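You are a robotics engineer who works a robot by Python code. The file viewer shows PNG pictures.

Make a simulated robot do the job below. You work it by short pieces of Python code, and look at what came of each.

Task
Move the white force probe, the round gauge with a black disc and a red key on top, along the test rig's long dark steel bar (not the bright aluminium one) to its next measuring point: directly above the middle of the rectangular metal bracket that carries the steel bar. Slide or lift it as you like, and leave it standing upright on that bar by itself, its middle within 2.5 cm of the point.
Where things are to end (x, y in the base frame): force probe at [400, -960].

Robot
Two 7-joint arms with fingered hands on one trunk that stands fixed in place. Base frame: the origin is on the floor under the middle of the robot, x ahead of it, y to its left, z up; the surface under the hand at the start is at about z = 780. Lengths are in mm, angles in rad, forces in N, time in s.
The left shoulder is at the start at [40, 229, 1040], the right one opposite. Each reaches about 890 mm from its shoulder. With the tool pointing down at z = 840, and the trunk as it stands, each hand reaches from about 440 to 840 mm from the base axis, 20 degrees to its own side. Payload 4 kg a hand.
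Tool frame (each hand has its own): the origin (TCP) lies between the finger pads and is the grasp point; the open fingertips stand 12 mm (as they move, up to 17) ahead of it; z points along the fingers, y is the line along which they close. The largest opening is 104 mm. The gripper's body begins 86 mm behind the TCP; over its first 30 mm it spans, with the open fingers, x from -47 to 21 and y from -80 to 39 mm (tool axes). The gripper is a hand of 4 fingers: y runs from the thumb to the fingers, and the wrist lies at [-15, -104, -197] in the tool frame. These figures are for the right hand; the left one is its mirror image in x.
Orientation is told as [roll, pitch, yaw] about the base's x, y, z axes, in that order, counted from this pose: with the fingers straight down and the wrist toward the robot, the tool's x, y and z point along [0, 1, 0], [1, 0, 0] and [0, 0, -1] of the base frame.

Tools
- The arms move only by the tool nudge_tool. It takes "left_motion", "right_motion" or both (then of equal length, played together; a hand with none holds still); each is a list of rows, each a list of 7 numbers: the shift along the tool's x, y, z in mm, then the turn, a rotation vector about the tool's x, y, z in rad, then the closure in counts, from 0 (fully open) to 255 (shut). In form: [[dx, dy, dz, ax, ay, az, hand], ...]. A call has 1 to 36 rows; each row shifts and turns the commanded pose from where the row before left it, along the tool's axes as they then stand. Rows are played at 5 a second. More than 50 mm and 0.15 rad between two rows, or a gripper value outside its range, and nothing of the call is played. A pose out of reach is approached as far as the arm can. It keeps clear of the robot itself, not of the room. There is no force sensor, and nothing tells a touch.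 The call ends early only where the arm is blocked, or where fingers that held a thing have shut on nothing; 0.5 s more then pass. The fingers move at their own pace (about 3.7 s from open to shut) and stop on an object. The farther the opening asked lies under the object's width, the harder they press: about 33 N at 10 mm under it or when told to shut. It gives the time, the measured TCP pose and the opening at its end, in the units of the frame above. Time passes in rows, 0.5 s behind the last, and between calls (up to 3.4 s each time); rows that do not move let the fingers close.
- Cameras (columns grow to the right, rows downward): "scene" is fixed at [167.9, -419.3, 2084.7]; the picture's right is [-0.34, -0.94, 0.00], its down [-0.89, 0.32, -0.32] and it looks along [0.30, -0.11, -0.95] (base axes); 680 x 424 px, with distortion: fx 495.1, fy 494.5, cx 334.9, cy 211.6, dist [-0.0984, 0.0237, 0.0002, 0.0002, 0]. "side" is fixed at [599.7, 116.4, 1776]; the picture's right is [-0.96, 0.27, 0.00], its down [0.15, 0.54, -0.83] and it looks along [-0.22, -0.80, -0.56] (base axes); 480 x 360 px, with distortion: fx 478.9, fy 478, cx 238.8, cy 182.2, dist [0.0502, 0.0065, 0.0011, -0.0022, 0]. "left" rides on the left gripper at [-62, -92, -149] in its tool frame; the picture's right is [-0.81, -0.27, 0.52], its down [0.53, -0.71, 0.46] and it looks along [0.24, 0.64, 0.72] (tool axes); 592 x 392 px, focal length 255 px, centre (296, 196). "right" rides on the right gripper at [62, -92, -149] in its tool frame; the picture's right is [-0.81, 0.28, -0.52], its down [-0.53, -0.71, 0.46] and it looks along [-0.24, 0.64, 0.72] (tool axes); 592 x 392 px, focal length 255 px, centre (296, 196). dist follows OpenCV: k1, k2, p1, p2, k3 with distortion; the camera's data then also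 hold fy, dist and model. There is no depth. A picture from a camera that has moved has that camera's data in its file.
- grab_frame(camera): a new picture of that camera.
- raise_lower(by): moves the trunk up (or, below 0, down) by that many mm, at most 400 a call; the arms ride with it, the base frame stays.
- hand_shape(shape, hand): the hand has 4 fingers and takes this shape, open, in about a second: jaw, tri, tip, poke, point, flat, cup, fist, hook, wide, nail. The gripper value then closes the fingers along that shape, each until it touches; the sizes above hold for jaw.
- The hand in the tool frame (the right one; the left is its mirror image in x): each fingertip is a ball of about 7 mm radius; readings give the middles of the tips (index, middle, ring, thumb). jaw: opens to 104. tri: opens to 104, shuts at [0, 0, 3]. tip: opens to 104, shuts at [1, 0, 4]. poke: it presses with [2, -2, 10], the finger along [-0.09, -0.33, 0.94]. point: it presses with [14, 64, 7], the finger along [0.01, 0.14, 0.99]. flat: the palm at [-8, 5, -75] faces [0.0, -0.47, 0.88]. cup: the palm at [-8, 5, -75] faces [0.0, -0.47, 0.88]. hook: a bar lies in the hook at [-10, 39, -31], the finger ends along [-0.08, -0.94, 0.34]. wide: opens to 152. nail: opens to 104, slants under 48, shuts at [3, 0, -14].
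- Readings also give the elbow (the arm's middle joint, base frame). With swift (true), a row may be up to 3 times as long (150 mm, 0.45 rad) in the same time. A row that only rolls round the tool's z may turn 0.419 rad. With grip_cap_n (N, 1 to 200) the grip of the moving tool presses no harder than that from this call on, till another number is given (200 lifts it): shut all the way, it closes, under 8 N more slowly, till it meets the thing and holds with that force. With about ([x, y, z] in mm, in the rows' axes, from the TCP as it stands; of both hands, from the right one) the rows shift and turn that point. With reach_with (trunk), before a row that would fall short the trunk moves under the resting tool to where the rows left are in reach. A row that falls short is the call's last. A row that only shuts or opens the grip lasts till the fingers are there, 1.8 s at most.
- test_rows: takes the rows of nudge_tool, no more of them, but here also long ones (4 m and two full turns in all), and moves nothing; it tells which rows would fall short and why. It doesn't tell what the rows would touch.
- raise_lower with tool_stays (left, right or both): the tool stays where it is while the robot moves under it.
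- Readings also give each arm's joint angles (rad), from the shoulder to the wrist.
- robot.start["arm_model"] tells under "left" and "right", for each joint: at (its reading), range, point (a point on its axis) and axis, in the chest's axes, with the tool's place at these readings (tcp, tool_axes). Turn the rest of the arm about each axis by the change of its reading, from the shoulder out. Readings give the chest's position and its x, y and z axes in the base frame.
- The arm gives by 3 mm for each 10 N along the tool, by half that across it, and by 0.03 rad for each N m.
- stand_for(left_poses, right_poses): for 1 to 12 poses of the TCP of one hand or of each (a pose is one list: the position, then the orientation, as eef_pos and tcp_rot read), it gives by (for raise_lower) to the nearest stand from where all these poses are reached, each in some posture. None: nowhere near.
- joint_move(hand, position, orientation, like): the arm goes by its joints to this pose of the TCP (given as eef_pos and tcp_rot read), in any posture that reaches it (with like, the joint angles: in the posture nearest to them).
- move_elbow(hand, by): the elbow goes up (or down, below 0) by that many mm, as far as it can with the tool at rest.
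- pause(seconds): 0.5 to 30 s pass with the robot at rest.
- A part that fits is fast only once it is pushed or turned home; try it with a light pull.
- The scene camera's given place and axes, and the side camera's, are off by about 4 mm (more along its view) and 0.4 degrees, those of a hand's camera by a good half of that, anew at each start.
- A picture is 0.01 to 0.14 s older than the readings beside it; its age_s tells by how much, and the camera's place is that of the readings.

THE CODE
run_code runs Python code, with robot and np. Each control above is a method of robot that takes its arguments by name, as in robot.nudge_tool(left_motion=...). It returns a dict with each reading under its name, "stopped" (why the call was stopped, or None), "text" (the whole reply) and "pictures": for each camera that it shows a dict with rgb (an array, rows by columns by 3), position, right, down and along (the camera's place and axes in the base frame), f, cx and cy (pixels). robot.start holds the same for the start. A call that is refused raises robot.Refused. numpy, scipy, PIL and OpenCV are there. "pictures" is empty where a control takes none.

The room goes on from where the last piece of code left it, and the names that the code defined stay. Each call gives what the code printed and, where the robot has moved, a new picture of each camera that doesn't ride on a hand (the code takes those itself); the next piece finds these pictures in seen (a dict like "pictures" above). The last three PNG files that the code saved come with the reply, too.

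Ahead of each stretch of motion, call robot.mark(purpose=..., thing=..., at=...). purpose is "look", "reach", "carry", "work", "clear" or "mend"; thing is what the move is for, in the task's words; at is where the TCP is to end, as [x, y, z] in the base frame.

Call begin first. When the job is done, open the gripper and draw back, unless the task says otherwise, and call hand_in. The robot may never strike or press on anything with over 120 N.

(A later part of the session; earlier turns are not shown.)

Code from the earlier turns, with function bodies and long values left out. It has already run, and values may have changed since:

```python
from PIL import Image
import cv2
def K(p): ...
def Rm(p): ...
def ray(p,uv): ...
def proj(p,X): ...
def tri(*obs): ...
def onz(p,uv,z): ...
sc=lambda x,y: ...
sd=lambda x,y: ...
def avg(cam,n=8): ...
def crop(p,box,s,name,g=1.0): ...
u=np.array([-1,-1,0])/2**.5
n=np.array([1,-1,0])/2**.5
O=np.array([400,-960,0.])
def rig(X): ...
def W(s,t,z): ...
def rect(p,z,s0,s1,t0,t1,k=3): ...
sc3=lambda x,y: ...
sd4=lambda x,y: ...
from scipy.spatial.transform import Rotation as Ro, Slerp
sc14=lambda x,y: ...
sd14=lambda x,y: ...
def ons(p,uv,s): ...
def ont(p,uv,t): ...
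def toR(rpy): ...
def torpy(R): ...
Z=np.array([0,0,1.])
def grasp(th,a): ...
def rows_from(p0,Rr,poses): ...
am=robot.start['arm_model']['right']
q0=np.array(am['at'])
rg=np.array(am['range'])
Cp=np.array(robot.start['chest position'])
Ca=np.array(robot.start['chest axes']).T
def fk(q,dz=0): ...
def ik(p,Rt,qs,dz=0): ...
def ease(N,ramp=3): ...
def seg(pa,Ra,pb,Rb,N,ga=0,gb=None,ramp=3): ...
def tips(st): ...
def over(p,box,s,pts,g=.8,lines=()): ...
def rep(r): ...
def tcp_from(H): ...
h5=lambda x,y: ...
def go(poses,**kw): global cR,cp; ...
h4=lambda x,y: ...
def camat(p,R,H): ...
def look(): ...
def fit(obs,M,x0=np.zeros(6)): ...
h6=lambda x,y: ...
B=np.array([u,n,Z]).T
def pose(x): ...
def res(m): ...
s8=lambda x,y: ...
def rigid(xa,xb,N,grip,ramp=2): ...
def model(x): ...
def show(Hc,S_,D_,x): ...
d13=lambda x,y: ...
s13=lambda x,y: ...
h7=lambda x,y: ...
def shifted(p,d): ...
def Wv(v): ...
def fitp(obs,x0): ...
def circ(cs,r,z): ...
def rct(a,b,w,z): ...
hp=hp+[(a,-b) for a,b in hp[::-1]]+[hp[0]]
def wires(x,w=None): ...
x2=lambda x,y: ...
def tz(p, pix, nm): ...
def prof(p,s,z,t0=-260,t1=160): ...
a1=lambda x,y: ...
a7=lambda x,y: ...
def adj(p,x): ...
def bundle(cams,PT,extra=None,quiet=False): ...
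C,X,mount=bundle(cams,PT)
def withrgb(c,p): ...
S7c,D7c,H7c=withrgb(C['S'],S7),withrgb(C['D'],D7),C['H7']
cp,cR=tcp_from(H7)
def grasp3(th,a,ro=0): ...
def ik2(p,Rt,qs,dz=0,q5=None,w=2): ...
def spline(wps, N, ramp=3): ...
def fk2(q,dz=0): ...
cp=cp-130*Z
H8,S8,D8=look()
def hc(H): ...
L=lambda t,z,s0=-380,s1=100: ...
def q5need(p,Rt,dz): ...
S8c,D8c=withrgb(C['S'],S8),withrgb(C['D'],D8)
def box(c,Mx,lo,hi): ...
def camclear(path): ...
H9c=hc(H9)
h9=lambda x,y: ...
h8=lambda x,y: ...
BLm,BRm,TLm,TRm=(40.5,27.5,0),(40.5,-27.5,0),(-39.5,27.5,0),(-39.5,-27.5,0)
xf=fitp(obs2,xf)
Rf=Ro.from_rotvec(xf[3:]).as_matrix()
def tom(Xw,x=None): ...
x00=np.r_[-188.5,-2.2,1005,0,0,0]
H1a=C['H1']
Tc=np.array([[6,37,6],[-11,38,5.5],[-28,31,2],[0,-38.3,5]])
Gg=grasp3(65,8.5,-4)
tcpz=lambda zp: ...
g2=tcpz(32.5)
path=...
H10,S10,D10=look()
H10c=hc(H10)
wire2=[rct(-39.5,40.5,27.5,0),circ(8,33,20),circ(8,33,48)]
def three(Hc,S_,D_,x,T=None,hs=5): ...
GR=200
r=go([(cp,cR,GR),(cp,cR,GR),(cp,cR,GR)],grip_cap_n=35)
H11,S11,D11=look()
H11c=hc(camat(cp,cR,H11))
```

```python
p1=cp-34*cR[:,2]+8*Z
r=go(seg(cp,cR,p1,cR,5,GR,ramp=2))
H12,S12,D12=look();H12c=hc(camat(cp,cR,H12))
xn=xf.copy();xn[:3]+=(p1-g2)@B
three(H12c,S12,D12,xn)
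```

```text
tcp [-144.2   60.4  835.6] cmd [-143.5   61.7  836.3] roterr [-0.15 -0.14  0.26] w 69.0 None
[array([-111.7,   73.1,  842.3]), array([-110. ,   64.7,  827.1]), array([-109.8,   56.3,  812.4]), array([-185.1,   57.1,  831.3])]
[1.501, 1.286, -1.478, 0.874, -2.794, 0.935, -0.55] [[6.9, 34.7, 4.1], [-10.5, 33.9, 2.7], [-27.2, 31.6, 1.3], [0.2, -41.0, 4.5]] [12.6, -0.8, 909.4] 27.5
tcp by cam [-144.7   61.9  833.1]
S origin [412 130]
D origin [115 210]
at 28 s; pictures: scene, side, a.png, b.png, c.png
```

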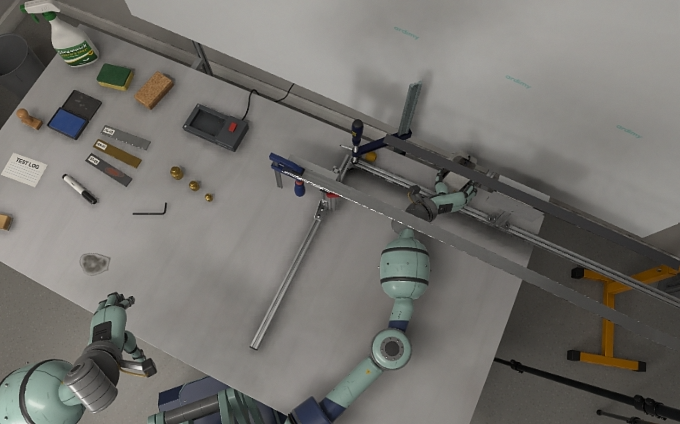

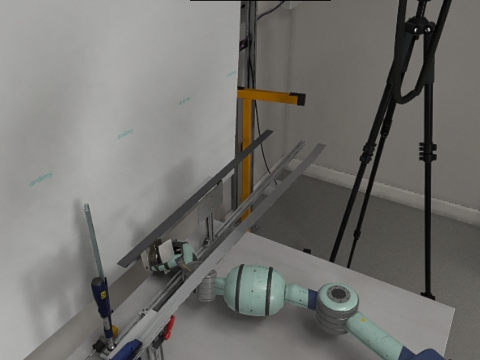

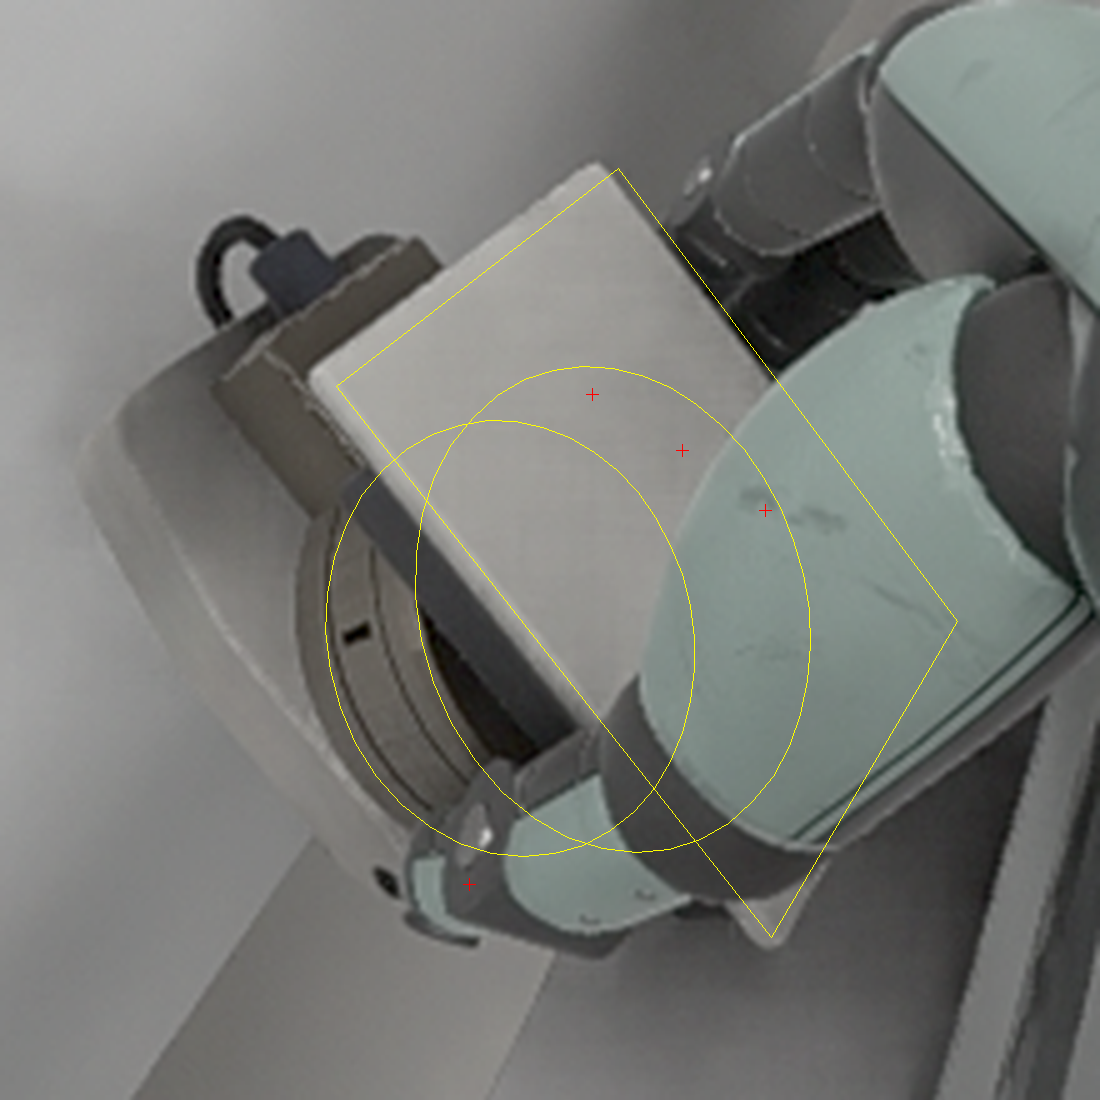

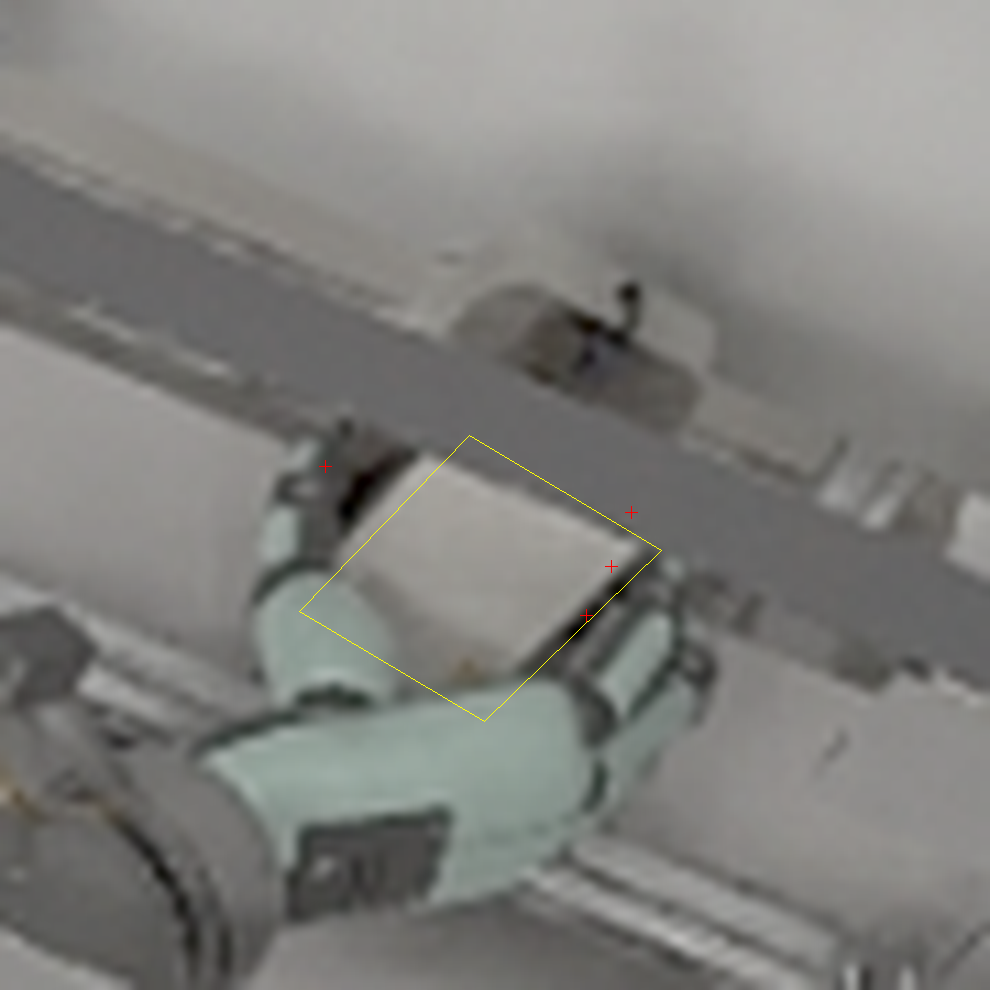

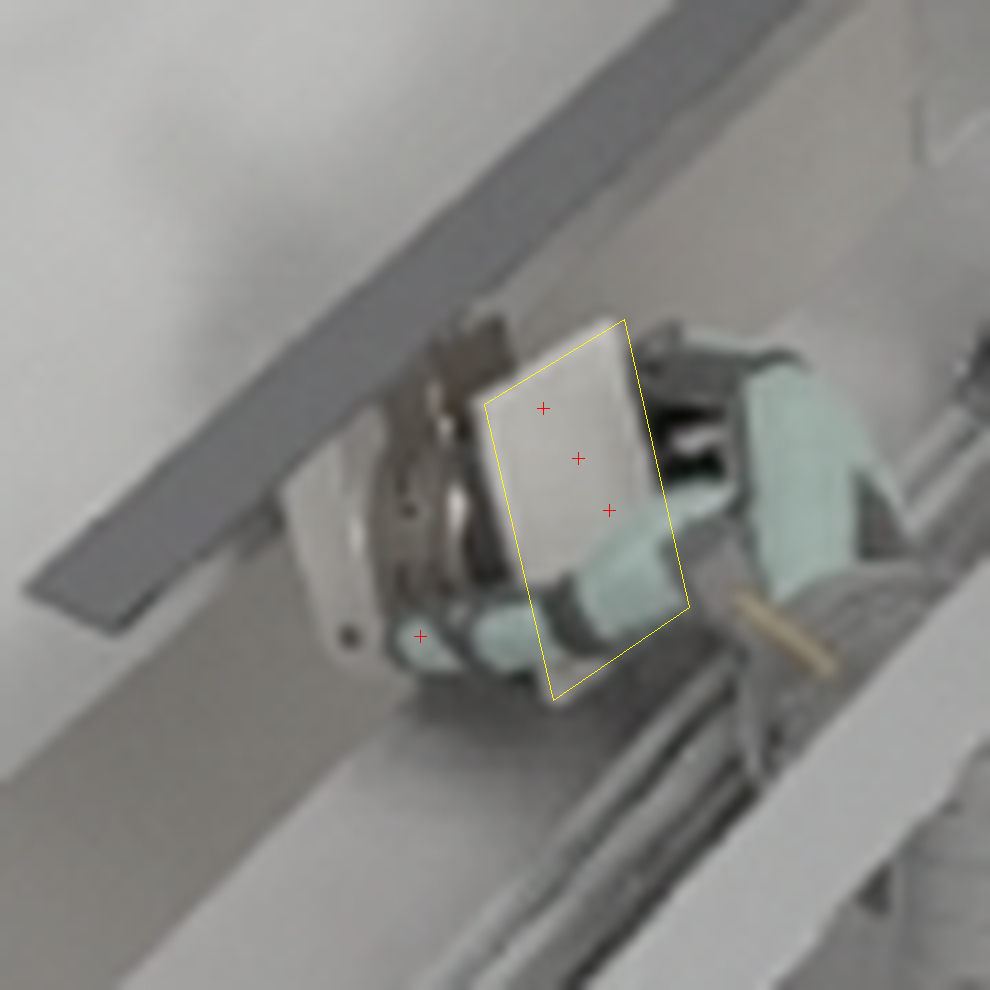

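```python
h5b=lambda x,y:(180+(x+.5)/5-.5,130+(y+.5)/5-.5)
c11=lambda o,x,y:(o[0]+(x+.5)/11-.5,o[1]+(y+.5)/11-.5)
Sx,Dx=C['S'],C['D']
xn=fitp([(TLm,H12c,h5b(316,372),1),(TRm,H12c,h5b(600,160),1),(BLm,H12c,h5b(773,953),1),(TLm,Dx,c11((115,210),474,398),1),(TRm,Dx,c11((115,210),615,316),1),(BLm,Dx,c11((115,210),553,709),1),(TLm,Sx,c11((412,130),440,450),.3),(TRm,Sx,c11((412,130),645,545),1),((28.2,-21.3,0),Sx,c11((412,130),466,675),.5),((20.7,34.6,58.6),Dx,c11((115,210),350,636),.5),((20.7,34.6,58.6),H12c,h5b(386,882),.3)],xn)
Rn=B@Ro.from_rotvec(xn[3:]).as_matrix()
RtP=cR.T@Rn;ptP=cR.T@(Wv(xn[:3])-cp);print('probe in tool',ptP,'\n',RtP)
def hdir(az): a=np.radians(az);return np.cos(a)*n+np.sin(a)*u
def endpose(az):
    h=hdir(az);return np.array([-Z,np.cross(h,-Z),h]).T
def uppose(yaw):
    return Ro.from_rotvec(np.radians(yaw)*Z).as_matrix()@B
def gripA(phi,sg=1):
    f=np.radians(phi);z=np.array([np.sin(f),0,-np.cos(f)]);y=np.array([0,sg,0.]);return np.array([np.cross(y,z),y,z]).T
rng=np.random.default_rng(0)
def allik(p,Rt,dz,N=25):
    out=[]
    for i in range(N):
        q,e=ik2(p,Rt,rng.uniform(rg[:,0],rg[:,1]),dz,w=.02)
        if e<1.5: out.append((np.minimum(q-rg[:,0],rg[:,1]-q)[[0,1,2,4,5,6]].min(),q))
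    out.sort(key=lambda a:-a[0]);return out
def showik(nm,p,Rt,dz,k=4):
    print(nm,'wrist',rig(p+Rt@[-15,-104,-197]))
    seen_=set()
    for m,q in allik(p,Rt,dz):
        key=(q[5]>0,q[4]>0,q[6]>0,q[1]>1.57)
        if key in seen_: continue
        seen_.add(key);print('   ',round(m,2),q,rig(fk2(q,dz)[2][3]))
for yaw,phi in [(20,45),(30,40)]:
    showik(f'final A {yaw} {phi}',W(0,0,1065),uppose(yaw)@gripA(phi),140)
showik('final F3',W(0,0,1065),uppose(100)@gripA(42,-1),100)
```

```text
foot [-143.51   33.87  852.57] 
axes (cols)
 [[-0.23 -0.97 -0.09]
 [-0.35  0.    0.94]
 [-0.91  0.25 -0.34]] 
res [-0.48  0.32  0.42  0.13  0.04 -0.14  1.07  0.25  0.42  0.09  0.4  -0.81  0.48 -0.45  0.57 -0.12  0.51  0.22 -0.38 -0.16 -0.56  0.42]
probe in tool [  3.36  -3.89 -31.85] 
 [[-0.93  0.35  0.08]
 [-0.34 -0.94  0.06]
 [ 0.1   0.03  0.99]]
final A 20 45 wrist [ -85.4 -141.7 1214.9]
    1.2 [ 1.51  0.8   1.25  0.63 -1.02 -0.8  -1.31] [-229.5 -428.5 1175.6]
    1.09 [ 1.17  1.31 -0.61  0.63  0.63 -0.91 -0.54] [-105.4 -465.3 1161.6]
    1.0 [1.7  0.78 1.56 0.63 1.74 0.66 1.76] [-233.9 -429.3 1208.8]
    0.27 [-0.88  1.84  0.56  0.63  1.38 -0.67 -0.32] [-100.2 -471.3 1227.4]
    0.17 [-0.83  1.87  0.4   0.63 -1.67  0.63  2.83] [-103.7 -470.6 1234.7]
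    0.03 [ 1.03  1.19 -0.07  0.63 -2.83  0.98  2.45] [-126.5 -457.4 1139.8]
final A 30 40 wrist [ -47.7 -147.6 1225.6]
    1.09 [ 1.23  1.31 -0.5   0.51  0.83 -0.92 -0.91] [-106.4 -464.5 1169.9]
    0.94 [1.79 0.89 1.62 0.51 1.8  0.78 1.56] [-194.7 -436.  1219.8]
    0.69 [ 1.59  1.37 -1.28  0.51 -1.94  0.82  2.31] [ -96.1 -470.  1190.6]
    0.63 [ 1.96  0.91  1.93  0.52 -1.78 -0.66 -1.59] [-184.9 -441.6 1242. ]
    0.38 [-0.77  1.93  0.02  0.52  2.37 -0.54 -0.92] [-111.2 -469.1 1246.3]
    0.38 [-0.78  1.94  0.01  0.51 -0.76  0.54  2.21] [-111.9 -468.8 1246.6]
final F3 wrist [ -77.6 -158.9 1201.4]
    1.09 [ 1.48  0.77  1.15  0.77 -1.15 -0.92  0.97] [-239.4 -427.8 1131.3]
    0.68 [-0.47  1.84  0.16  0.77  1.21 -0.89  2.01] [ -78.2 -489.1 1210.9]
    0.65 [ 2.07  1.45 -1.92  0.77  0.82 -1.05  1.88] [ -70.5 -486.3 1164. ]
    0.46 [ 2.21  0.8   2.11  0.77  0.18  0.42 -1.76] [-206.3 -452.7 1258. ]
    0.31 [ 2.31  1.43 -2.26  0.77 -2.25  1.02 -1.23] [ -70.4 -487.4 1173.8]
at 28 s; pictures: none, as the robot has not moved
```

```python
import time
ax_=np.array(am['axis']);ax_/=np.linalg.norm(ax_,axis=1)[:,None];pt_=np.array(am['point']);tcp_=np.array(am['tcp']);ta_=np.array(am['tool_axes']).T
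Kx=[np.array([[0,-a[2],a[1]],[a[2],0,-a[0]],[-a[1],a[0],0]]) for a in ax_];K2=[k@k for k in Kx];I3=np.eye(3);woff=np.array([16.5,-2,-5.5])
def fkj(q,dz):
    R=Ca.copy();t=Cp+dz*Z;pts=np.zeros((7,3));axs=np.zeros((7,3))
    for i in range(7):
        pts[i]=R@pt_[i]+t;axs[i]=R@ax_[i];d=q[i]-q0[i];Ri=I3+np.sin(d)*Kx[i]+(1-np.cos(d))*K2[i]
        R2=R@Ri;t=pts[i]-R2@pt_[i];R=R2
    p=R@tcp_+t
    return p+woff,R@ta_,pts,np.vstack([np.cross(axs,p-pts).T,300*axs.T])
mid=rg.mean(1);half=(rg[:,1]-rg[:,0])/2
def ikf(p,Rt,q,dz,it=40,null=.15):
    q=q.copy()
    for k in range(it):
        a,Rq,pts,J=fkj(q,dz);e=np.r_[p-a,300*Ro.from_matrix(Rt@Rq.T).as_rotvec()]
        Ji=J.T@np.linalg.inv(J@J.T+100*np.eye(6));x=(q-mid)/half;gq=-np.sign(x)*np.abs(x)**6*(null if k<it-5 else 0);gq[3]=0
        dq=Ji@e+(np.eye(7)-Ji@J)@gq;dq*=min(1,.4/max(1e-9,np.abs(dq).max()));q=np.clip(q+dq,rg[:,0]+.02,rg[:,1]-.02)
    return q,np.linalg.norm(e),pts
marg=lambda q:np.minimum(q-rg[:,0],rg[:,1]-q).min()
def tilted(az,tilt):
    Rp=endpose(az);return Ro.from_rotvec(np.radians(tilt)*Rp[:,1]).as_matrix()@Rp
print((tilted(0,16)[:,2])@B)
def release(s,t,az,tilt=16):
    Rp=tilted(az,tilt);foot=W(s,t,780)+68.5*0*Z+hdir(az)*14-Rp@[39.5,0,68]
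    Rt=Rp@RtP.T;return foot-Rt@ptP,Rt
t0=time.time();resA=[];resF=[]
for s in (-250,-150,-50,50):
  for t in (-280,-360,-440,-520):
    for az in (-120,-90,-60,-30,0,20,40):
      best={}
      for dz in (-130,0,130):
        p,Rt=release(s,t,az);q,e,pts=ikf(p,Rt,np.array([1.0,2,-1,2,-2.5,1.3,-.3]),dz)
        if e<2 and q[5]>0 and q[4]<0: best.setdefault('rel',[]).append((round(marg(q),2),dz,q.round(2).tolist()))
        if az>=-30:
            Rt=endpose(az)@gripA(45);q,e,pts=ikf(W(s,t,822),Rt,np.array([1.0,2,-1,1.5,-2,-1.3,-.3]),dz)
            if e<2 and rig(pts[5])[1]<-235: best.setdefault('A',[]).append((round(marg(q),2),dz,q.round(2).tolist()))
        if az<=-30:
            Rt=endpose(az)@gripA(45,-1);q,e,pts=ikf(W(s,t,822),Rt,np.array([1.0,2,-1,2,-1.5,1.3,-1.8]),dz)
            if e<2 and rig(pts[5])[1]<-235: best.setdefault('F',[]).append((round(marg(q),2),dz,q.round(2).tolist()))
      if 'rel' in best:
        for k,L_ in (('A',resA),('F',resF)):
            if k in best: L_.append((min(max(best['rel'])[0],max(best[k])[0]),s,t,az,max(best['rel']),max(best[k])))
print(time.time()-t0)
for L_ in (resA,resF):
    for x in sorted(L_,reverse=True)[:12]: print(str(x).replace('np.float64',''))
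    print()
```

```text
[ 0.    0.96 -0.28]
5.754688501358032
((0.1), -50, -360, 40, ((0.1), -130, [-0.2, 2.44, -0.73, 2.41, -2.03, 1.75, 0.86]), ((0.3), 0, [-0.3, 1.93, -1.37, 1.02, -2.43, -1.71, -1.57]))
((0.08), 50, -440, 40, ((0.13), 0, [-0.21, 2.02, -1.2, 2.38, -2.46, 1.83, 1.2]), ((0.08), 130, [-0.26, 1.43, -1.81, 0.48, -2.17, -1.93, -1.72]))
((0.08), -50, -360, 20, ((0.08), 0, [-0.4, 2.02, -0.87, 2.39, -2.67, 1.92, 1.04]), ((0.09), 0, [-0.68, 1.88, -1.0, 0.79, -2.58, -1.92, -1.69]))
((0.03), -250, -520, 40, ((0.03), 130, [1.36, 0.57, -2.54, 2.09, -1.46, 1.97, 1.76]), ((0.44), 130, [0.0, 1.95, -1.39, 1.99, -2.42, -0.82, -1.99]))
((0.02), -50, -440, 40, ((0.02), 0, [-0.69, 2.04, -0.52, 2.46, -2.11, 1.99, 1.34]), ((0.38), 0, [-0.19, 2.07, -1.59, 1.37, -2.43, -1.63, -1.8]))

((0.1), -250, -280, -60, ((0.16), -130, [2.01, 2.41, -1.87, 2.22, -2.31, 0.34, -1.59]), ((0.1), 130, [1.3, 1.18, -1.78, 1.56, -2.25, 1.91, -1.65]))
at 28 s; pictures: none, as the robot has not moved
```

```python
def recttool(p,tp,tR,x=0,k=5):
    yy,zz=np.meshgrid(np.arange(-110,90,1/k),np.arange(30,-130,-1/k))
    X=tp+np.stack([0*yy+x,yy,zz],-1)@tR.T
    uv=proj(p,X.reshape(-1,3)).reshape(yy.shape+(2,)).astype(np.float32)
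    im=cv2.remap(p['rgb'],uv[...,0],uv[...,1],cv2.INTER_CUBIC);im=(255*(im/255.)**.7).astype(np.uint8)
    for y in range(-100,90,20):
        cv2.putText(im,str(y),(int((y+110)*k)-10,12),0,.4,(255,255,0),1)
        for z in range(-120,30,20): cv2.circle(im,(int((y+110)*k),int((30-z)*k)),2,(255,255,0),-1)
    for z in range(-120,30,20): cv2.putText(im,str(z),(0,int((30-z)*k)+4),0,.4,(255,255,0),1)
    return im
Image.fromarray(np.hstack([recttool(S8c,*tcp_from(H8)),recttool(withrgb(Sx,S12),cp,cR)])).save('a.png')
t0=time.time();resA=[];resF=[]
def bestik(p,Rt,inits,cond=lambda q,pts:True,dzs=(-130,-30,70,170)):
    b=[]
    for dz in dzs:
        for qi in inits:
            q,e,pts=ikf(p,Rt,np.array(qi,float),dz,it=35,null=.3)
            if e<2 and cond(q,pts): b.append((round(float(marg(q)),2),dz,q.round(2).tolist()))
    return max(b) if b else None
clearw=lambda q,pts:rig(pts[5])[1]<-235
for s in (-260,-190,-120,-50,20):
  for t in (-260,-310,-360,-420,-480):
    for az in (-100,-85,-70,-55,10,25,40):
        a=bestik(*release(s,t,az),[[1.0,2,-1,2,-2.5,1.3,-.3],[0,2,-1,2,-2.0,.8,.8]])
        if not a: continue
        for phi in (50,60):
            if az>0: b=bestik(W(s,t,822),endpose(az)@gripA(phi),[[1.0,2,-1,1.5,-2,-1.3,-.3],[1.3,1.4,-1,1.2,2.5,-1.3,-1.]],clearw)
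            else: b=bestik(W(s,t,822),endpose(az)@gripA(phi,-1),[[1.0,2,-1,2,-1.5,1.3,-1.8],[1.3,1.2,-1.8,1.5,-2.2,1.8,-1.8]],clearw)
            if b: (resA if az>0 else resF).append((min(a[0],b[0]),s,t,az,phi,a,b))
print(time.time()-t0)
for L_ in (resA,resF):
    for x in sorted(L_,reverse=True)[:14]: print(x)
    print()
```

```text
21.56127643585205
(0.31, -50, -260, 40, 60, (0.31, -30, [-0.68, 2.26, -0.46, 1.96, -2.04, 1.64, 0.83]), (0.34, -30, [1.8, 1.76, -1.76, 0.71, 2.32, -1.66, -0.91]))
(0.3, -50, -310, 40, 60, (0.3, -30, [-0.64, 2.27, -0.52, 2.14, -2.04, 1.68, 0.97]), (0.52, 70, [-0.57, 1.89, -1.12, 0.98, -2.34, -1.46, -1.72]))
(0.26, 20, -310, 40, 60, (0.36, -30, [-0.48, 2.2, -0.78, 2.1, -2.21, 1.59, 0.94]), (0.26, 70, [-0.15, 1.61, -1.33, 0.46, -2.61, -1.67, -1.54]))
(0.26, 20, -360, 40, 60, (0.26, -30, [-0.49, 2.23, -0.84, 2.25, -2.22, 1.62, 1.09]), (0.42, 170, [0.05, 1.51, -1.74, 0.6, -2.44, -1.54, -1.76]))
(0.25, -50, -310, 40, 50, (0.3, -30, [-0.64, 2.27, -0.52, 2.14, -2.04, 1.68, 0.97]), (0.25, 70, [2.51, 1.94, -2.3, 0.69, 2.12, -1.76, -0.93]))
(0.24, -50, -310, 25, 60, (0.24, -30, [-0.57, 2.26, -0.7, 2.28, -2.39, 1.66, 1.06]), (0.33, 70, [-0.81, 1.83, -0.81, 0.76, -2.53, -1.62, -1.76]))
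(0.23, 20, -360, 25, 60, (0.23, 70, [-0.8, 1.93, -0.71, 2.14, -2.63, 1.76, 1.2]), (0.27, 70, [-0.55, 1.73, -1.2, 0.69, -2.51, -1.73, -1.88]))
(0.23, -120, -260, 40, 60, (0.23, -30, [-0.81, 2.33, -0.24, 1.95, -1.9, 1.72, 0.85]), (0.63, 170, [-0.3, 1.21, 0.25, 0.72, 2.21, -1.38, -1.05]))
(0.22, -50, -360, 40, 60, (0.22, -30, [-0.65, 2.3, -0.55, 2.3, -2.02, 1.7, 1.13]), (0.57, 70, [-0.45, 1.98, -1.32, 1.23, -2.29, -1.41, -1.89]))
(0.22, -50, -360, 40, 50, (0.22, -30, [-0.65, 2.3, -0.55, 2.3, -2.02, 1.7, 1.13]), (0.44, 70, [-0.46, 1.85, -1.24, 1.03, -2.39, -1.57, -1.69]))
(0.22, -120, -310, 25, 60, (0.22, -30, [-0.72, 2.33, -0.42, 2.29, -2.19, 1.74, 1.07]), (0.4, -30, [1.67, 1.86, -1.68, 1.15, 2.35, -1.61, -0.87]))
(0.22, -120, -310, 25, 50, (0.22, -30, [-0.72, 2.33, -0.42, 2.29, -2.19, 1.74, 1.07]), (0.27, -30, [1.65, 1.76, -1.77, 0.96, 2.5, -1.73, -0.89]))
(0.21, -120, -310, 40, 60, (0.21, -30, [-0.78, 2.35, -0.27, 2.13, -1.86, 1.75, 0.99]), (0.56, -30, [1.83, 2.0, -1.72, 1.32, 2.24, -1.45, -0.61]))
(0.21, -120, -310, 40, 50, (0.21, -30, [-0.78, 2.35, -0.27, 2.13, -1.86, 1.75, 0.99]), (0.46, 70, [-0.66, 1.91, -0.9, 1.05, -2.4, -1.46, -1.57]))

(0.54, -50, -260, -70, 60, (0.54, -30, [0.81, 2.03, -1.99, 1.37, -1.92, -1.16, -1.45]), (0.62, 70, [0.3, 1.92, -0.99, 1.81, -2.24, 1.15, -1.74]))
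(0.54, -50, -260, -70, 50, (0.54, -30, [0.81, 2.03, -1.99, 1.37, -1.92, -1.16, -1.45]), (0.59, 70, [0.1, 1.86, -0.79, 1.78, -2.27, 1.32, -1.8]))
(0.52, -50, -260, -85, 50, (0.53, -30, [0.66, 1.84, -1.98, 1.02, -1.99, -1.48, -1.26]), (0.52, -30, [0.63, 2.04, -1.06, 1.96, -2.31, 1.27, -2.14]))
(0.52, -120, -260, -85, 60, (0.63, -30, [0.61, 1.93, -1.77, 1.32, -2.04, -1.26, -1.39]), (0.52, -130, [0.7, 2.05, -0.73, 1.96, -2.04, 1.45, -2.29]))
(0.5, -190, -260, -85, 50, (0.64, 70, [0.73, 1.72, -1.92, 1.35, -1.93, -1.18, -1.62]), (0.5, -30, [-0.16, 2.07, -0.3, 2.0, -2.12, 1.41, -1.87]))
(0.49, -190, -260, -85, 60, (0.64, 70, [0.73, 1.72, -1.92, 1.35, -1.93, -1.18, -1.62]), (0.49, -30, [0.09, 2.03, -0.48, 2.02, -2.11, 1.31, -1.87]))
(0.48, -50, -260, -85, 60, (0.53, -30, [0.66, 1.84, -1.98, 1.02, -1.99, -1.48, -1.26]), (0.48, -30, [0.78, 2.09, -1.15, 1.94, -2.21, 1.14, -2.18]))
(0.48, -120, -260, -70, 60, (0.48, -30, [0.89, 2.08, -1.89, 1.61, -1.9, -0.94, -1.6]), (0.6, 70, [0.25, 1.79, -0.78, 1.86, -2.27, 1.39, -1.74]))
(0.46, -190, -260, -70, 60, (0.46, -30, [1.12, 2.11, -1.9, 1.8, -1.88, -0.67, -1.77]), (0.5, -30, [-0.1, 1.99, -0.26, 1.91, -2.0, 1.5, -1.75]))
(0.46, -260, -260, -100, 60, (0.63, 170, [0.64, 1.31, -1.94, 0.87, -2.01, -1.37, -1.51]), (0.46, -130, [0.13, 2.11, -0.22, 2.04, -1.95, 1.32, -2.17]))
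(0.45, 20, -260, -70, 60, (0.45, -130, [0.66, 2.12, -1.9, 1.17, -1.97, -1.3, -1.15]), (0.58, 70, [0.38, 1.99, -1.19, 1.72, -2.24, 0.95, -1.8]))
(0.45, 20, -260, -70, 50, (0.45, -130, [0.66, 2.12, -1.9, 1.17, -1.97, -1.3, -1.15]), (0.6, 70, [0.18, 1.94, -1.02, 1.7, -2.27, 1.11, -1.82]))
(0.45, -120, -260, -85, 50, (0.63, -30, [0.61, 1.93, -1.77, 1.32, -2.04, -1.26, -1.39]), (0.45, -30, [0.78, 1.85, -1.01, 2.0, -2.36, 1.56, -2.18]))
(0.45, -120, -260, -100, 60, (0.53, -130, [0.47, 1.97, -1.5, 1.1, -2.29, -1.47, -1.06]), (0.45, -30, [0.83, 2.05, -1.13, 2.06, -2.27, 1.1, -2.28]))
at 28 s; pictures: a.png
```

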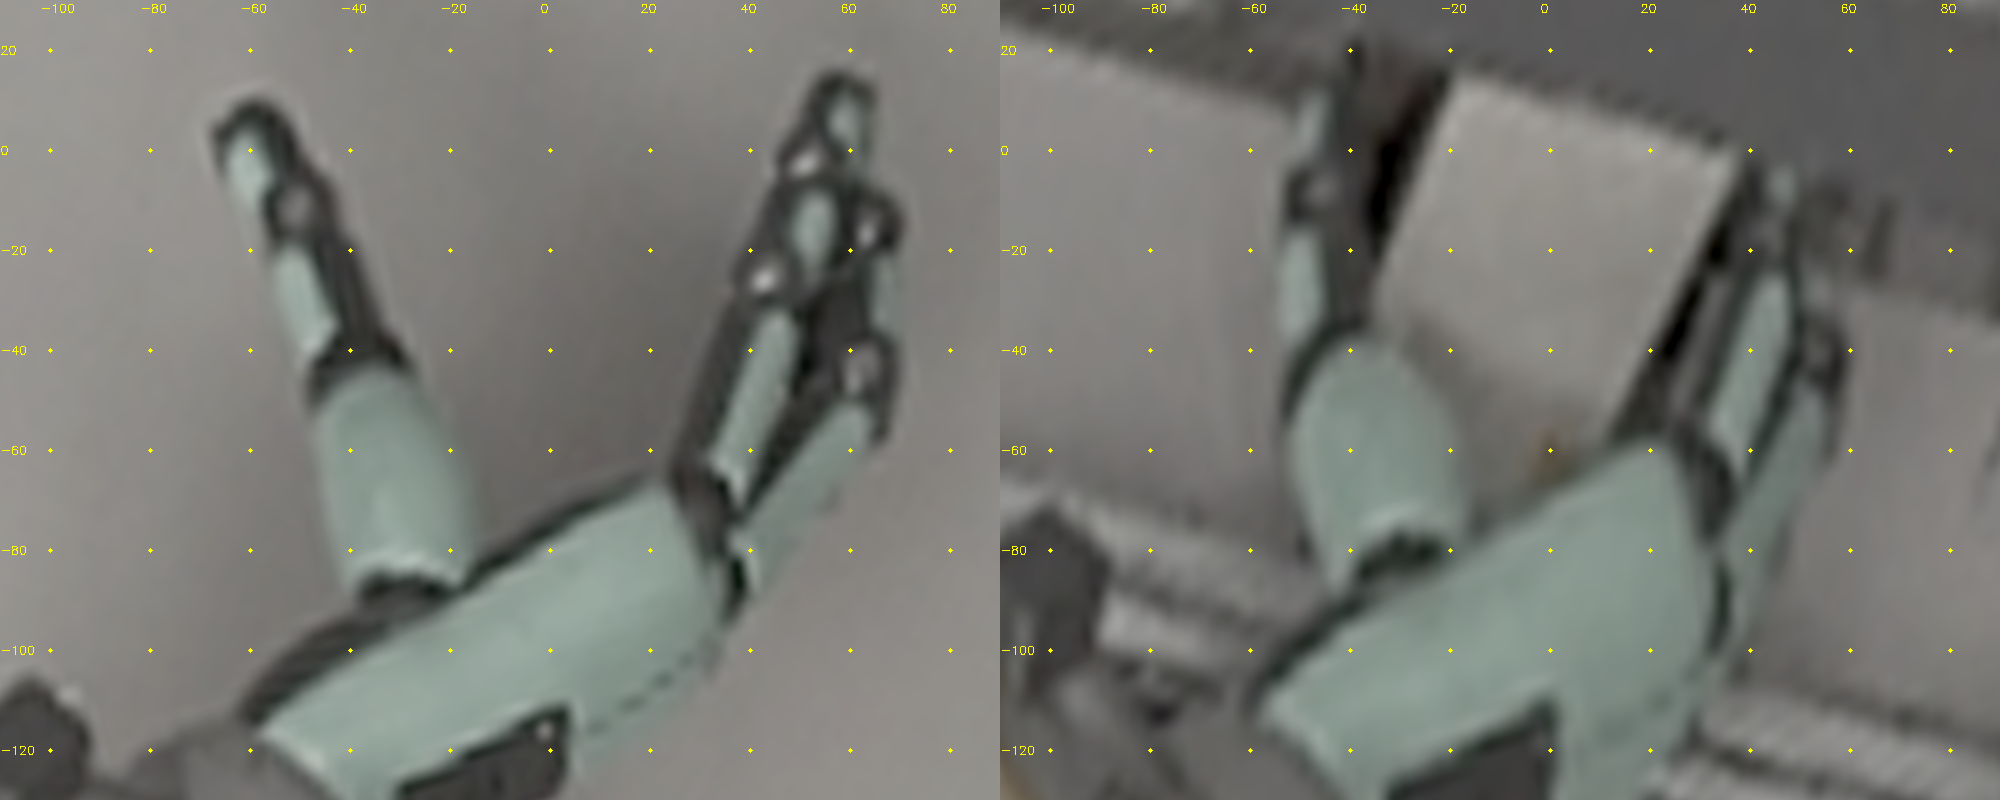

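```python
Ppts=np.vstack([rct(-39.5,40.5,27.5,0),circ(8,33,20),circ(8,33,48),np.c_[hp,np.full(len(hp),68.5)],np.c_[hp,np.full(len(hp),50)],[[-66,0,48]]])
def probe_pts(p,R): return (p+(ptP+Ppts@RtP.T)@R.T-O)@B
def sim(path,q,dz,verbose=True,withprobe=False):
    q=np.array(q,float)
    for i,(p,R,_) in enumerate(path):
        q,e,pts=ikf(p,R,q,dz,it=12,null=.02)
        a6=fkj(q,dz)[3][3:,5]/300;w=p+R@[-15,-104,-197];wl=w[2]-45*abs(a6[2])-26*np.sqrt(1-a6[2]**2);fl=(p+R@[-15,-65,-148])[2]-36
        s=''
        if withprobe:
            X=probe_pts(p,R);m=(abs(X[:,1])<14);s=f'low {X[:,2].min():.0f} overrail {X[m,2].min() if m.any() else 0:.0f}'
        if verbose: print(i,rig(p).round(),q,round(e,1),'elb',rig(pts[3]).round(),'wr',rig(w).round(),round(wl),round(fl),s)
    return q
sR,tR,aR=-110,-320,30
pr,Rr_=release(sR,tR,aR,15)
print(rig(pr),B.T@Rr_)
Gq=grasp3(73.5,8,6)
pathO=spline([(cp,cR,GR),(W(-140,28,848),grasp3(69,8.5,-1),GR),(W(-139,-2,850),grasp3(73,8,5),GR),(W(-139,-40,849),Gq,GR),(W(-138,-90,849),Gq,GR),(W(-128,-200,855),grasp3(70,0,-6),GR),(pr+25*Z+20*n,Rr_,GR),(pr+8*Z,Rr_,GR)],24)
print(camclear(pathO))
qrel=sim(pathO,r['right_joint angles'],-130,withprobe=True)
print(robot.test_rows(right_motion=rows_from(cp,cR,pathO+[(pr-3*Z,Rr_,GR)]))['text'])
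```

```text
[-112.7 -332.5  822.8] [[-0.14  0.88  0.44]
 [ 0.45 -0.34  0.82]
 [ 0.88  0.32 -0.35]]
[6, 6, 6, 6, 6]
0 [-143.   58.  838.] [ 1.51  1.32 -1.49  0.92 -2.79  0.96 -0.54] 0.0 elb [-114. -460.  905.] wr [-217. -144.  900.] 849 846 low 794 overrail 0
1 [-142.   47.  843.] [ 1.52  1.36 -1.5   1.01 -2.8   1.   -0.49] 0.0 elb [-101. -467.  906.] wr [-216. -155.  902.] 851 849 low 799 overrail 814
2 [-140.   31.  848.] [ 1.52  1.42 -1.51  1.13 -2.82  1.05 -0.42] 0.0 elb [ -82. -478.  907.] wr [-215. -172.  903.] 852 850 low 805 overrail 817
3 [-139.   13.  849.] [ 1.51  1.48 -1.5   1.24 -2.83  1.1  -0.33] 0.0 elb [ -66. -488.  908.] wr [-215. -190.  903.] 852 850 low 807 overrail 819
4 [-139.   -5.  850.] [ 1.5   1.53 -1.5   1.34 -2.83  1.16 -0.24] 0.0 elb [ -53. -498.  909.] wr [-216. -208.  902.] 851 848 low 809 overrail 813
5 [-139.  -24.  849.] [ 1.49  1.58 -1.5   1.45 -2.83  1.2  -0.21] 0.0 elb [ -39. -509.  910.] wr [-216. -227.  901.] 851 848 low 808 overrail 808
6 [-139.  -43.  849.] [ 1.49  1.63 -1.5   1.54 -2.83  1.25 -0.18] 0.0 elb [ -27. -520.  911.] wr [-216. -246.  901.] 850 847 low 808 overrail 810
7 [-139.  -62.  849.] [ 1.48  1.67 -1.5   1.63 -2.84  1.29 -0.16] 0.0 elb [ -15. -531.  912.] wr [-216. -265.  901.] 850 847 low 808 overrail 903
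8 [-138.  -82.  849.] [ 1.47  1.72 -1.49  1.71 -2.84  1.32 -0.14] 0.0 elb [  -5. -542.  914.] wr [-216. -284.  901.] 850 847 low 808 overrail 0
9 [-138. -101.  849.] [ 1.45  1.75 -1.48  1.79 -2.84  1.37 -0.14] 0.3 elb [   3. -552.  916.] wr [-218. -303.  901.] 850 847 low 808 overrail 0
10 [-136. -120.  850.] [ 1.42  1.79 -1.47  1.87 -2.84  1.43 -0.14] 4.0 elb [  10. -561.  919.] wr [-221. -320.  900.] 850 848 low 809 overrail 0
11 [-135. -139.  852.] [ 1.39  1.82 -1.44  1.94 -2.84  1.49 -0.15] 6.4 elb [  16. -569.  924.] wr [-223. -338.  900.] 850 848 low 810 overrail 0
12 [-133. -158.  853.] [ 1.34  1.85 -1.41  2.01 -2.84  1.54 -0.15] 7.7 elb [  22. -577.  930.] wr [-226. -356.  900.] 850 849 low 811 overrail 0
13 [-131. -177.  854.] [ 1.28  1.88 -1.37  2.07 -2.84  1.59 -0.14] 8.0 elb [  27. -586.  937.] wr [-228. -373.  900.] 849 850 low 813 overrail 0
14 [-128. -196.  855.] [ 1.22  1.91 -1.34  2.14 -2.84  1.64 -0.13] 7.5 elb [  31. -593.  946.] wr [-229. -390.  899.] 848 849 low 813 overrail 0
15 [-126. -215.  855.] [ 1.17  1.92 -1.3   2.19 -2.84  1.75 -0.12] 4.2 elb [  29. -592.  952.] wr [-239. -403.  897.] 846 848 low 813 overrail 0
16 [-123. -234.  854.] [ 1.13  1.91 -1.27  2.23 -2.84  1.87 -0.1 ] 0.2 elb [  27. -589.  955.] wr [-250. -414.  894.] 843 847 low 813 overrail 0
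17 [-120. -253.  854.] [ 1.09  1.9  -1.24  2.26 -2.83  1.98 -0.09] 0.0 elb [  24. -585.  957.] wr [-260. -423.  890.] 839 844 low 812 overrail 0
18 [-116. -272.  852.] [ 0.97  1.89 -1.16  2.3  -2.79  1.99 -0.05] 39.0 elb [  18. -579.  966.] wr [-269. -432.  886.] 834 841 low 810 overrail 0
19 [-114. -290.  851.] [ 0.74  1.91 -0.99  2.33 -2.7   1.99  0.05] 75.4 elb [   8. -571.  984.] wr [-278. -439.  880.] 828 837 low 808 overrail 0
20 [-113. -307.  849.] [ 0.3   2.01 -0.69  2.34 -2.47  1.99  0.3 ] 80.4 elb [ -21. -558. 1034.] wr [-287. -445.  874.] 823 832 low 806 overrail 0
21 [-113. -321.  843.] [-0.02  2.22 -0.58  2.36 -2.24  1.99  0.57] 9.6 elb [ -81. -551. 1104.] wr [-290. -455.  866.] 822 825 low 800 overrail 0
22 [-113. -329.  834.] [-0.08  2.25 -0.58  2.39 -2.21  1.98  0.65] 0.0 elb [ -96. -546. 1111.] wr [-290. -463.  858.] 815 817 low 792 overrail 0
23 [-113. -332.  831.] [-0.12  2.27 -0.57  2.4  -2.19  1.96  0.69] 0.0 elb [-104. -544. 1115.] wr [-290. -466.  854.] 813 813 low 788 overrail 0
every row is in reach
right fingertips at the last pose, as now bent (base frame): [[217.0, -664.0, 834.0], [210.0, -659.0, 819.0], [205.0, -652.0, 804.0], [280.0, -633.0, 804.0]]
at 28 s; pictures: scene, side
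```

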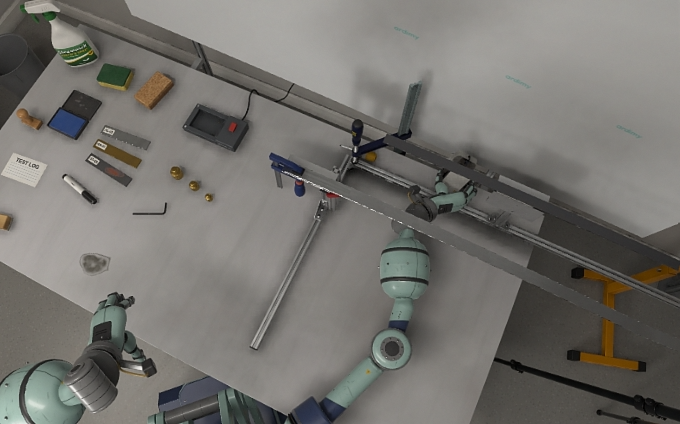

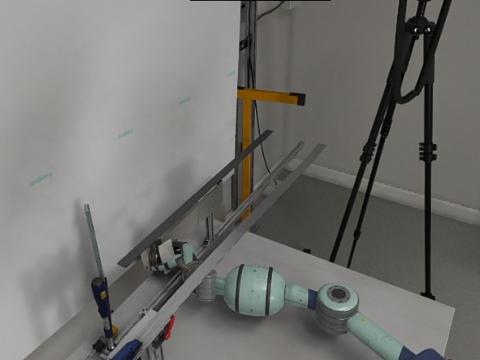

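```python
sR,tR,aR,phi=-105,-325,32,50
pr,Rr_=release(sR,tR,aR,14)
footR=W(sR,tR,780+40.5)-54*hdir(aR)
GA=endpose(aR)@gripA(phi);pinch=np.array([3,0,53.5]);pA=footR+endpose(aR)@pinch-4*GA[:,2]
qrel,e,_=ikf(pr,Rr_,np.array([-.6,2.3,-.4,2.2,-2.1,1.75,1.]),-30,null=.2);print(qrel,e)
q1_,e,_=ikf(pr-25*hdir(aR)+130*Z,Rr_,qrel,-30,null=.2);print(q1_,e)
qA,e,_=ikf(pA,GA,np.array([1.67,1.86,-1.68,1.15,-.8,1.6,2.27]),-30,null=.2);print(qA,e,rig(pA+GA@[-15,-104,-197]),rig(fk2(qA,-30)[2][3]))
qA2,e,_=ikf(pA+100*Z,GA,qA,-30,null=.2);print(qA2,e,rig(fk2(qA2,-30)[2][3]))
for f in np.linspace(0,1,11):
    q=q1_+(qA2-q1_)*f;a,Rq,pts=fk2(q,-30);print(round(f,1),rig(a).round(),'y',Rq[:,1]@B,'z',Rq[:,2]@B,'wr',rig(a+Rq@[-15,-104,-197]).round(),'el',rig(pts[3]).round())
rv=Ro.from_matrix(GA@Rr_.T).as_rotvec();print(rv@B/np.linalg.norm(rv),np.degrees(np.linalg.norm(rv)))
GF=uppose(12)@gripA(phi)
qF,e,_=ikf(W(0,0,1061),GF,np.array([1.59,1.37,-1.28,.6,-1.94,.82,2.31]),140,null=.2);print(qF,e)
```

```text
[-0.77  2.34 -0.38  2.26 -2.05  1.76  1.13] 1.4100056964163174e-10
[-0.22  2.48 -0.53  2.47 -2.    1.84  0.83] 5.915365736199772e-11
[ 1.12  1.87 -1.53  1.06 -0.38  1.56  2.18] 3.6971997052271105e-10 [  57.5 -261.2  961.8] [  21.7 -578.9 1042. ]
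[ 0.59  2.   -1.1   1.05 -0.15  1.65  2.2 ] 1.4705884523843447e-09 [   5.3 -581.3 1115. ]
0.0 [-122. -359.  952.] y [ 0.87 -0.38  0.32] z [ 0.48  0.81 -0.34] wr [-304. -487.  972.] el [-164. -556. 1261.]
0.1 [ -78. -367.  954.] y [ 0.75 -0.65  0.1 ] z [ 0.65  0.7  -0.29] wr [-286. -442.  986.] el [-137. -563. 1255.]
0.2 [ -46. -382.  947.] y [ 0.53 -0.84 -0.12] z [ 0.79  0.54 -0.29] wr [-261. -402. 1001.] el [-113. -570. 1246.]
0.3 [ -26. -399.  934.] y [ 0.23 -0.92 -0.31] z [ 0.88  0.33 -0.33] wr [-230. -366. 1017.] el [ -90. -575. 1235.]
0.4 [ -19. -413.  917.] y [-0.1  -0.89 -0.45] z [ 0.91  0.11 -0.41] wr [-194. -335. 1032.] el [ -69. -580. 1222.]
0.5 [ -25. -421.  901.] y [-0.42 -0.75 -0.51] z [ 0.85 -0.12 -0.52] wr [-154. -310. 1045.] el [ -51. -583. 1206.]
0.6 [ -40. -420.  888.] y [-0.68 -0.53 -0.5 ] z [ 0.71 -0.32 -0.63] wr [-111. -290. 1056.] el [ -34. -586. 1190.]
0.7 [ -59. -408.  882.] y [-0.87 -0.26 -0.42] z [ 0.5  -0.47 -0.73] wr [ -67. -276. 1062.] el [ -21. -586. 1172.]
0.8 [ -79. -387.  886.] y [-0.95  0.02 -0.3 ] z [ 0.23 -0.56 -0.79] wr [ -24. -267. 1065.] el [  -9. -586. 1153.]
0.9 [ -96. -358.  898.] y [-0.94  0.3  -0.15] z [-0.05 -0.58 -0.81] wr [  18. -262. 1065.] el [  -1. -584. 1134.]
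1.0 [-104. -323.  921.] y [-0.85  0.53  0.  ] z [-0.34 -0.55 -0.77] wr [  58. -261. 1062.] el [   5. -581. 1115.]
[-0.26 -0.15  0.96] 167.11450502233646
[ 1.52  1.32 -1.35  0.61 -2.46  0.89  2.94] 5.783049025035344e-07
at 28 s; pictures: none, as the robot has not moved
```

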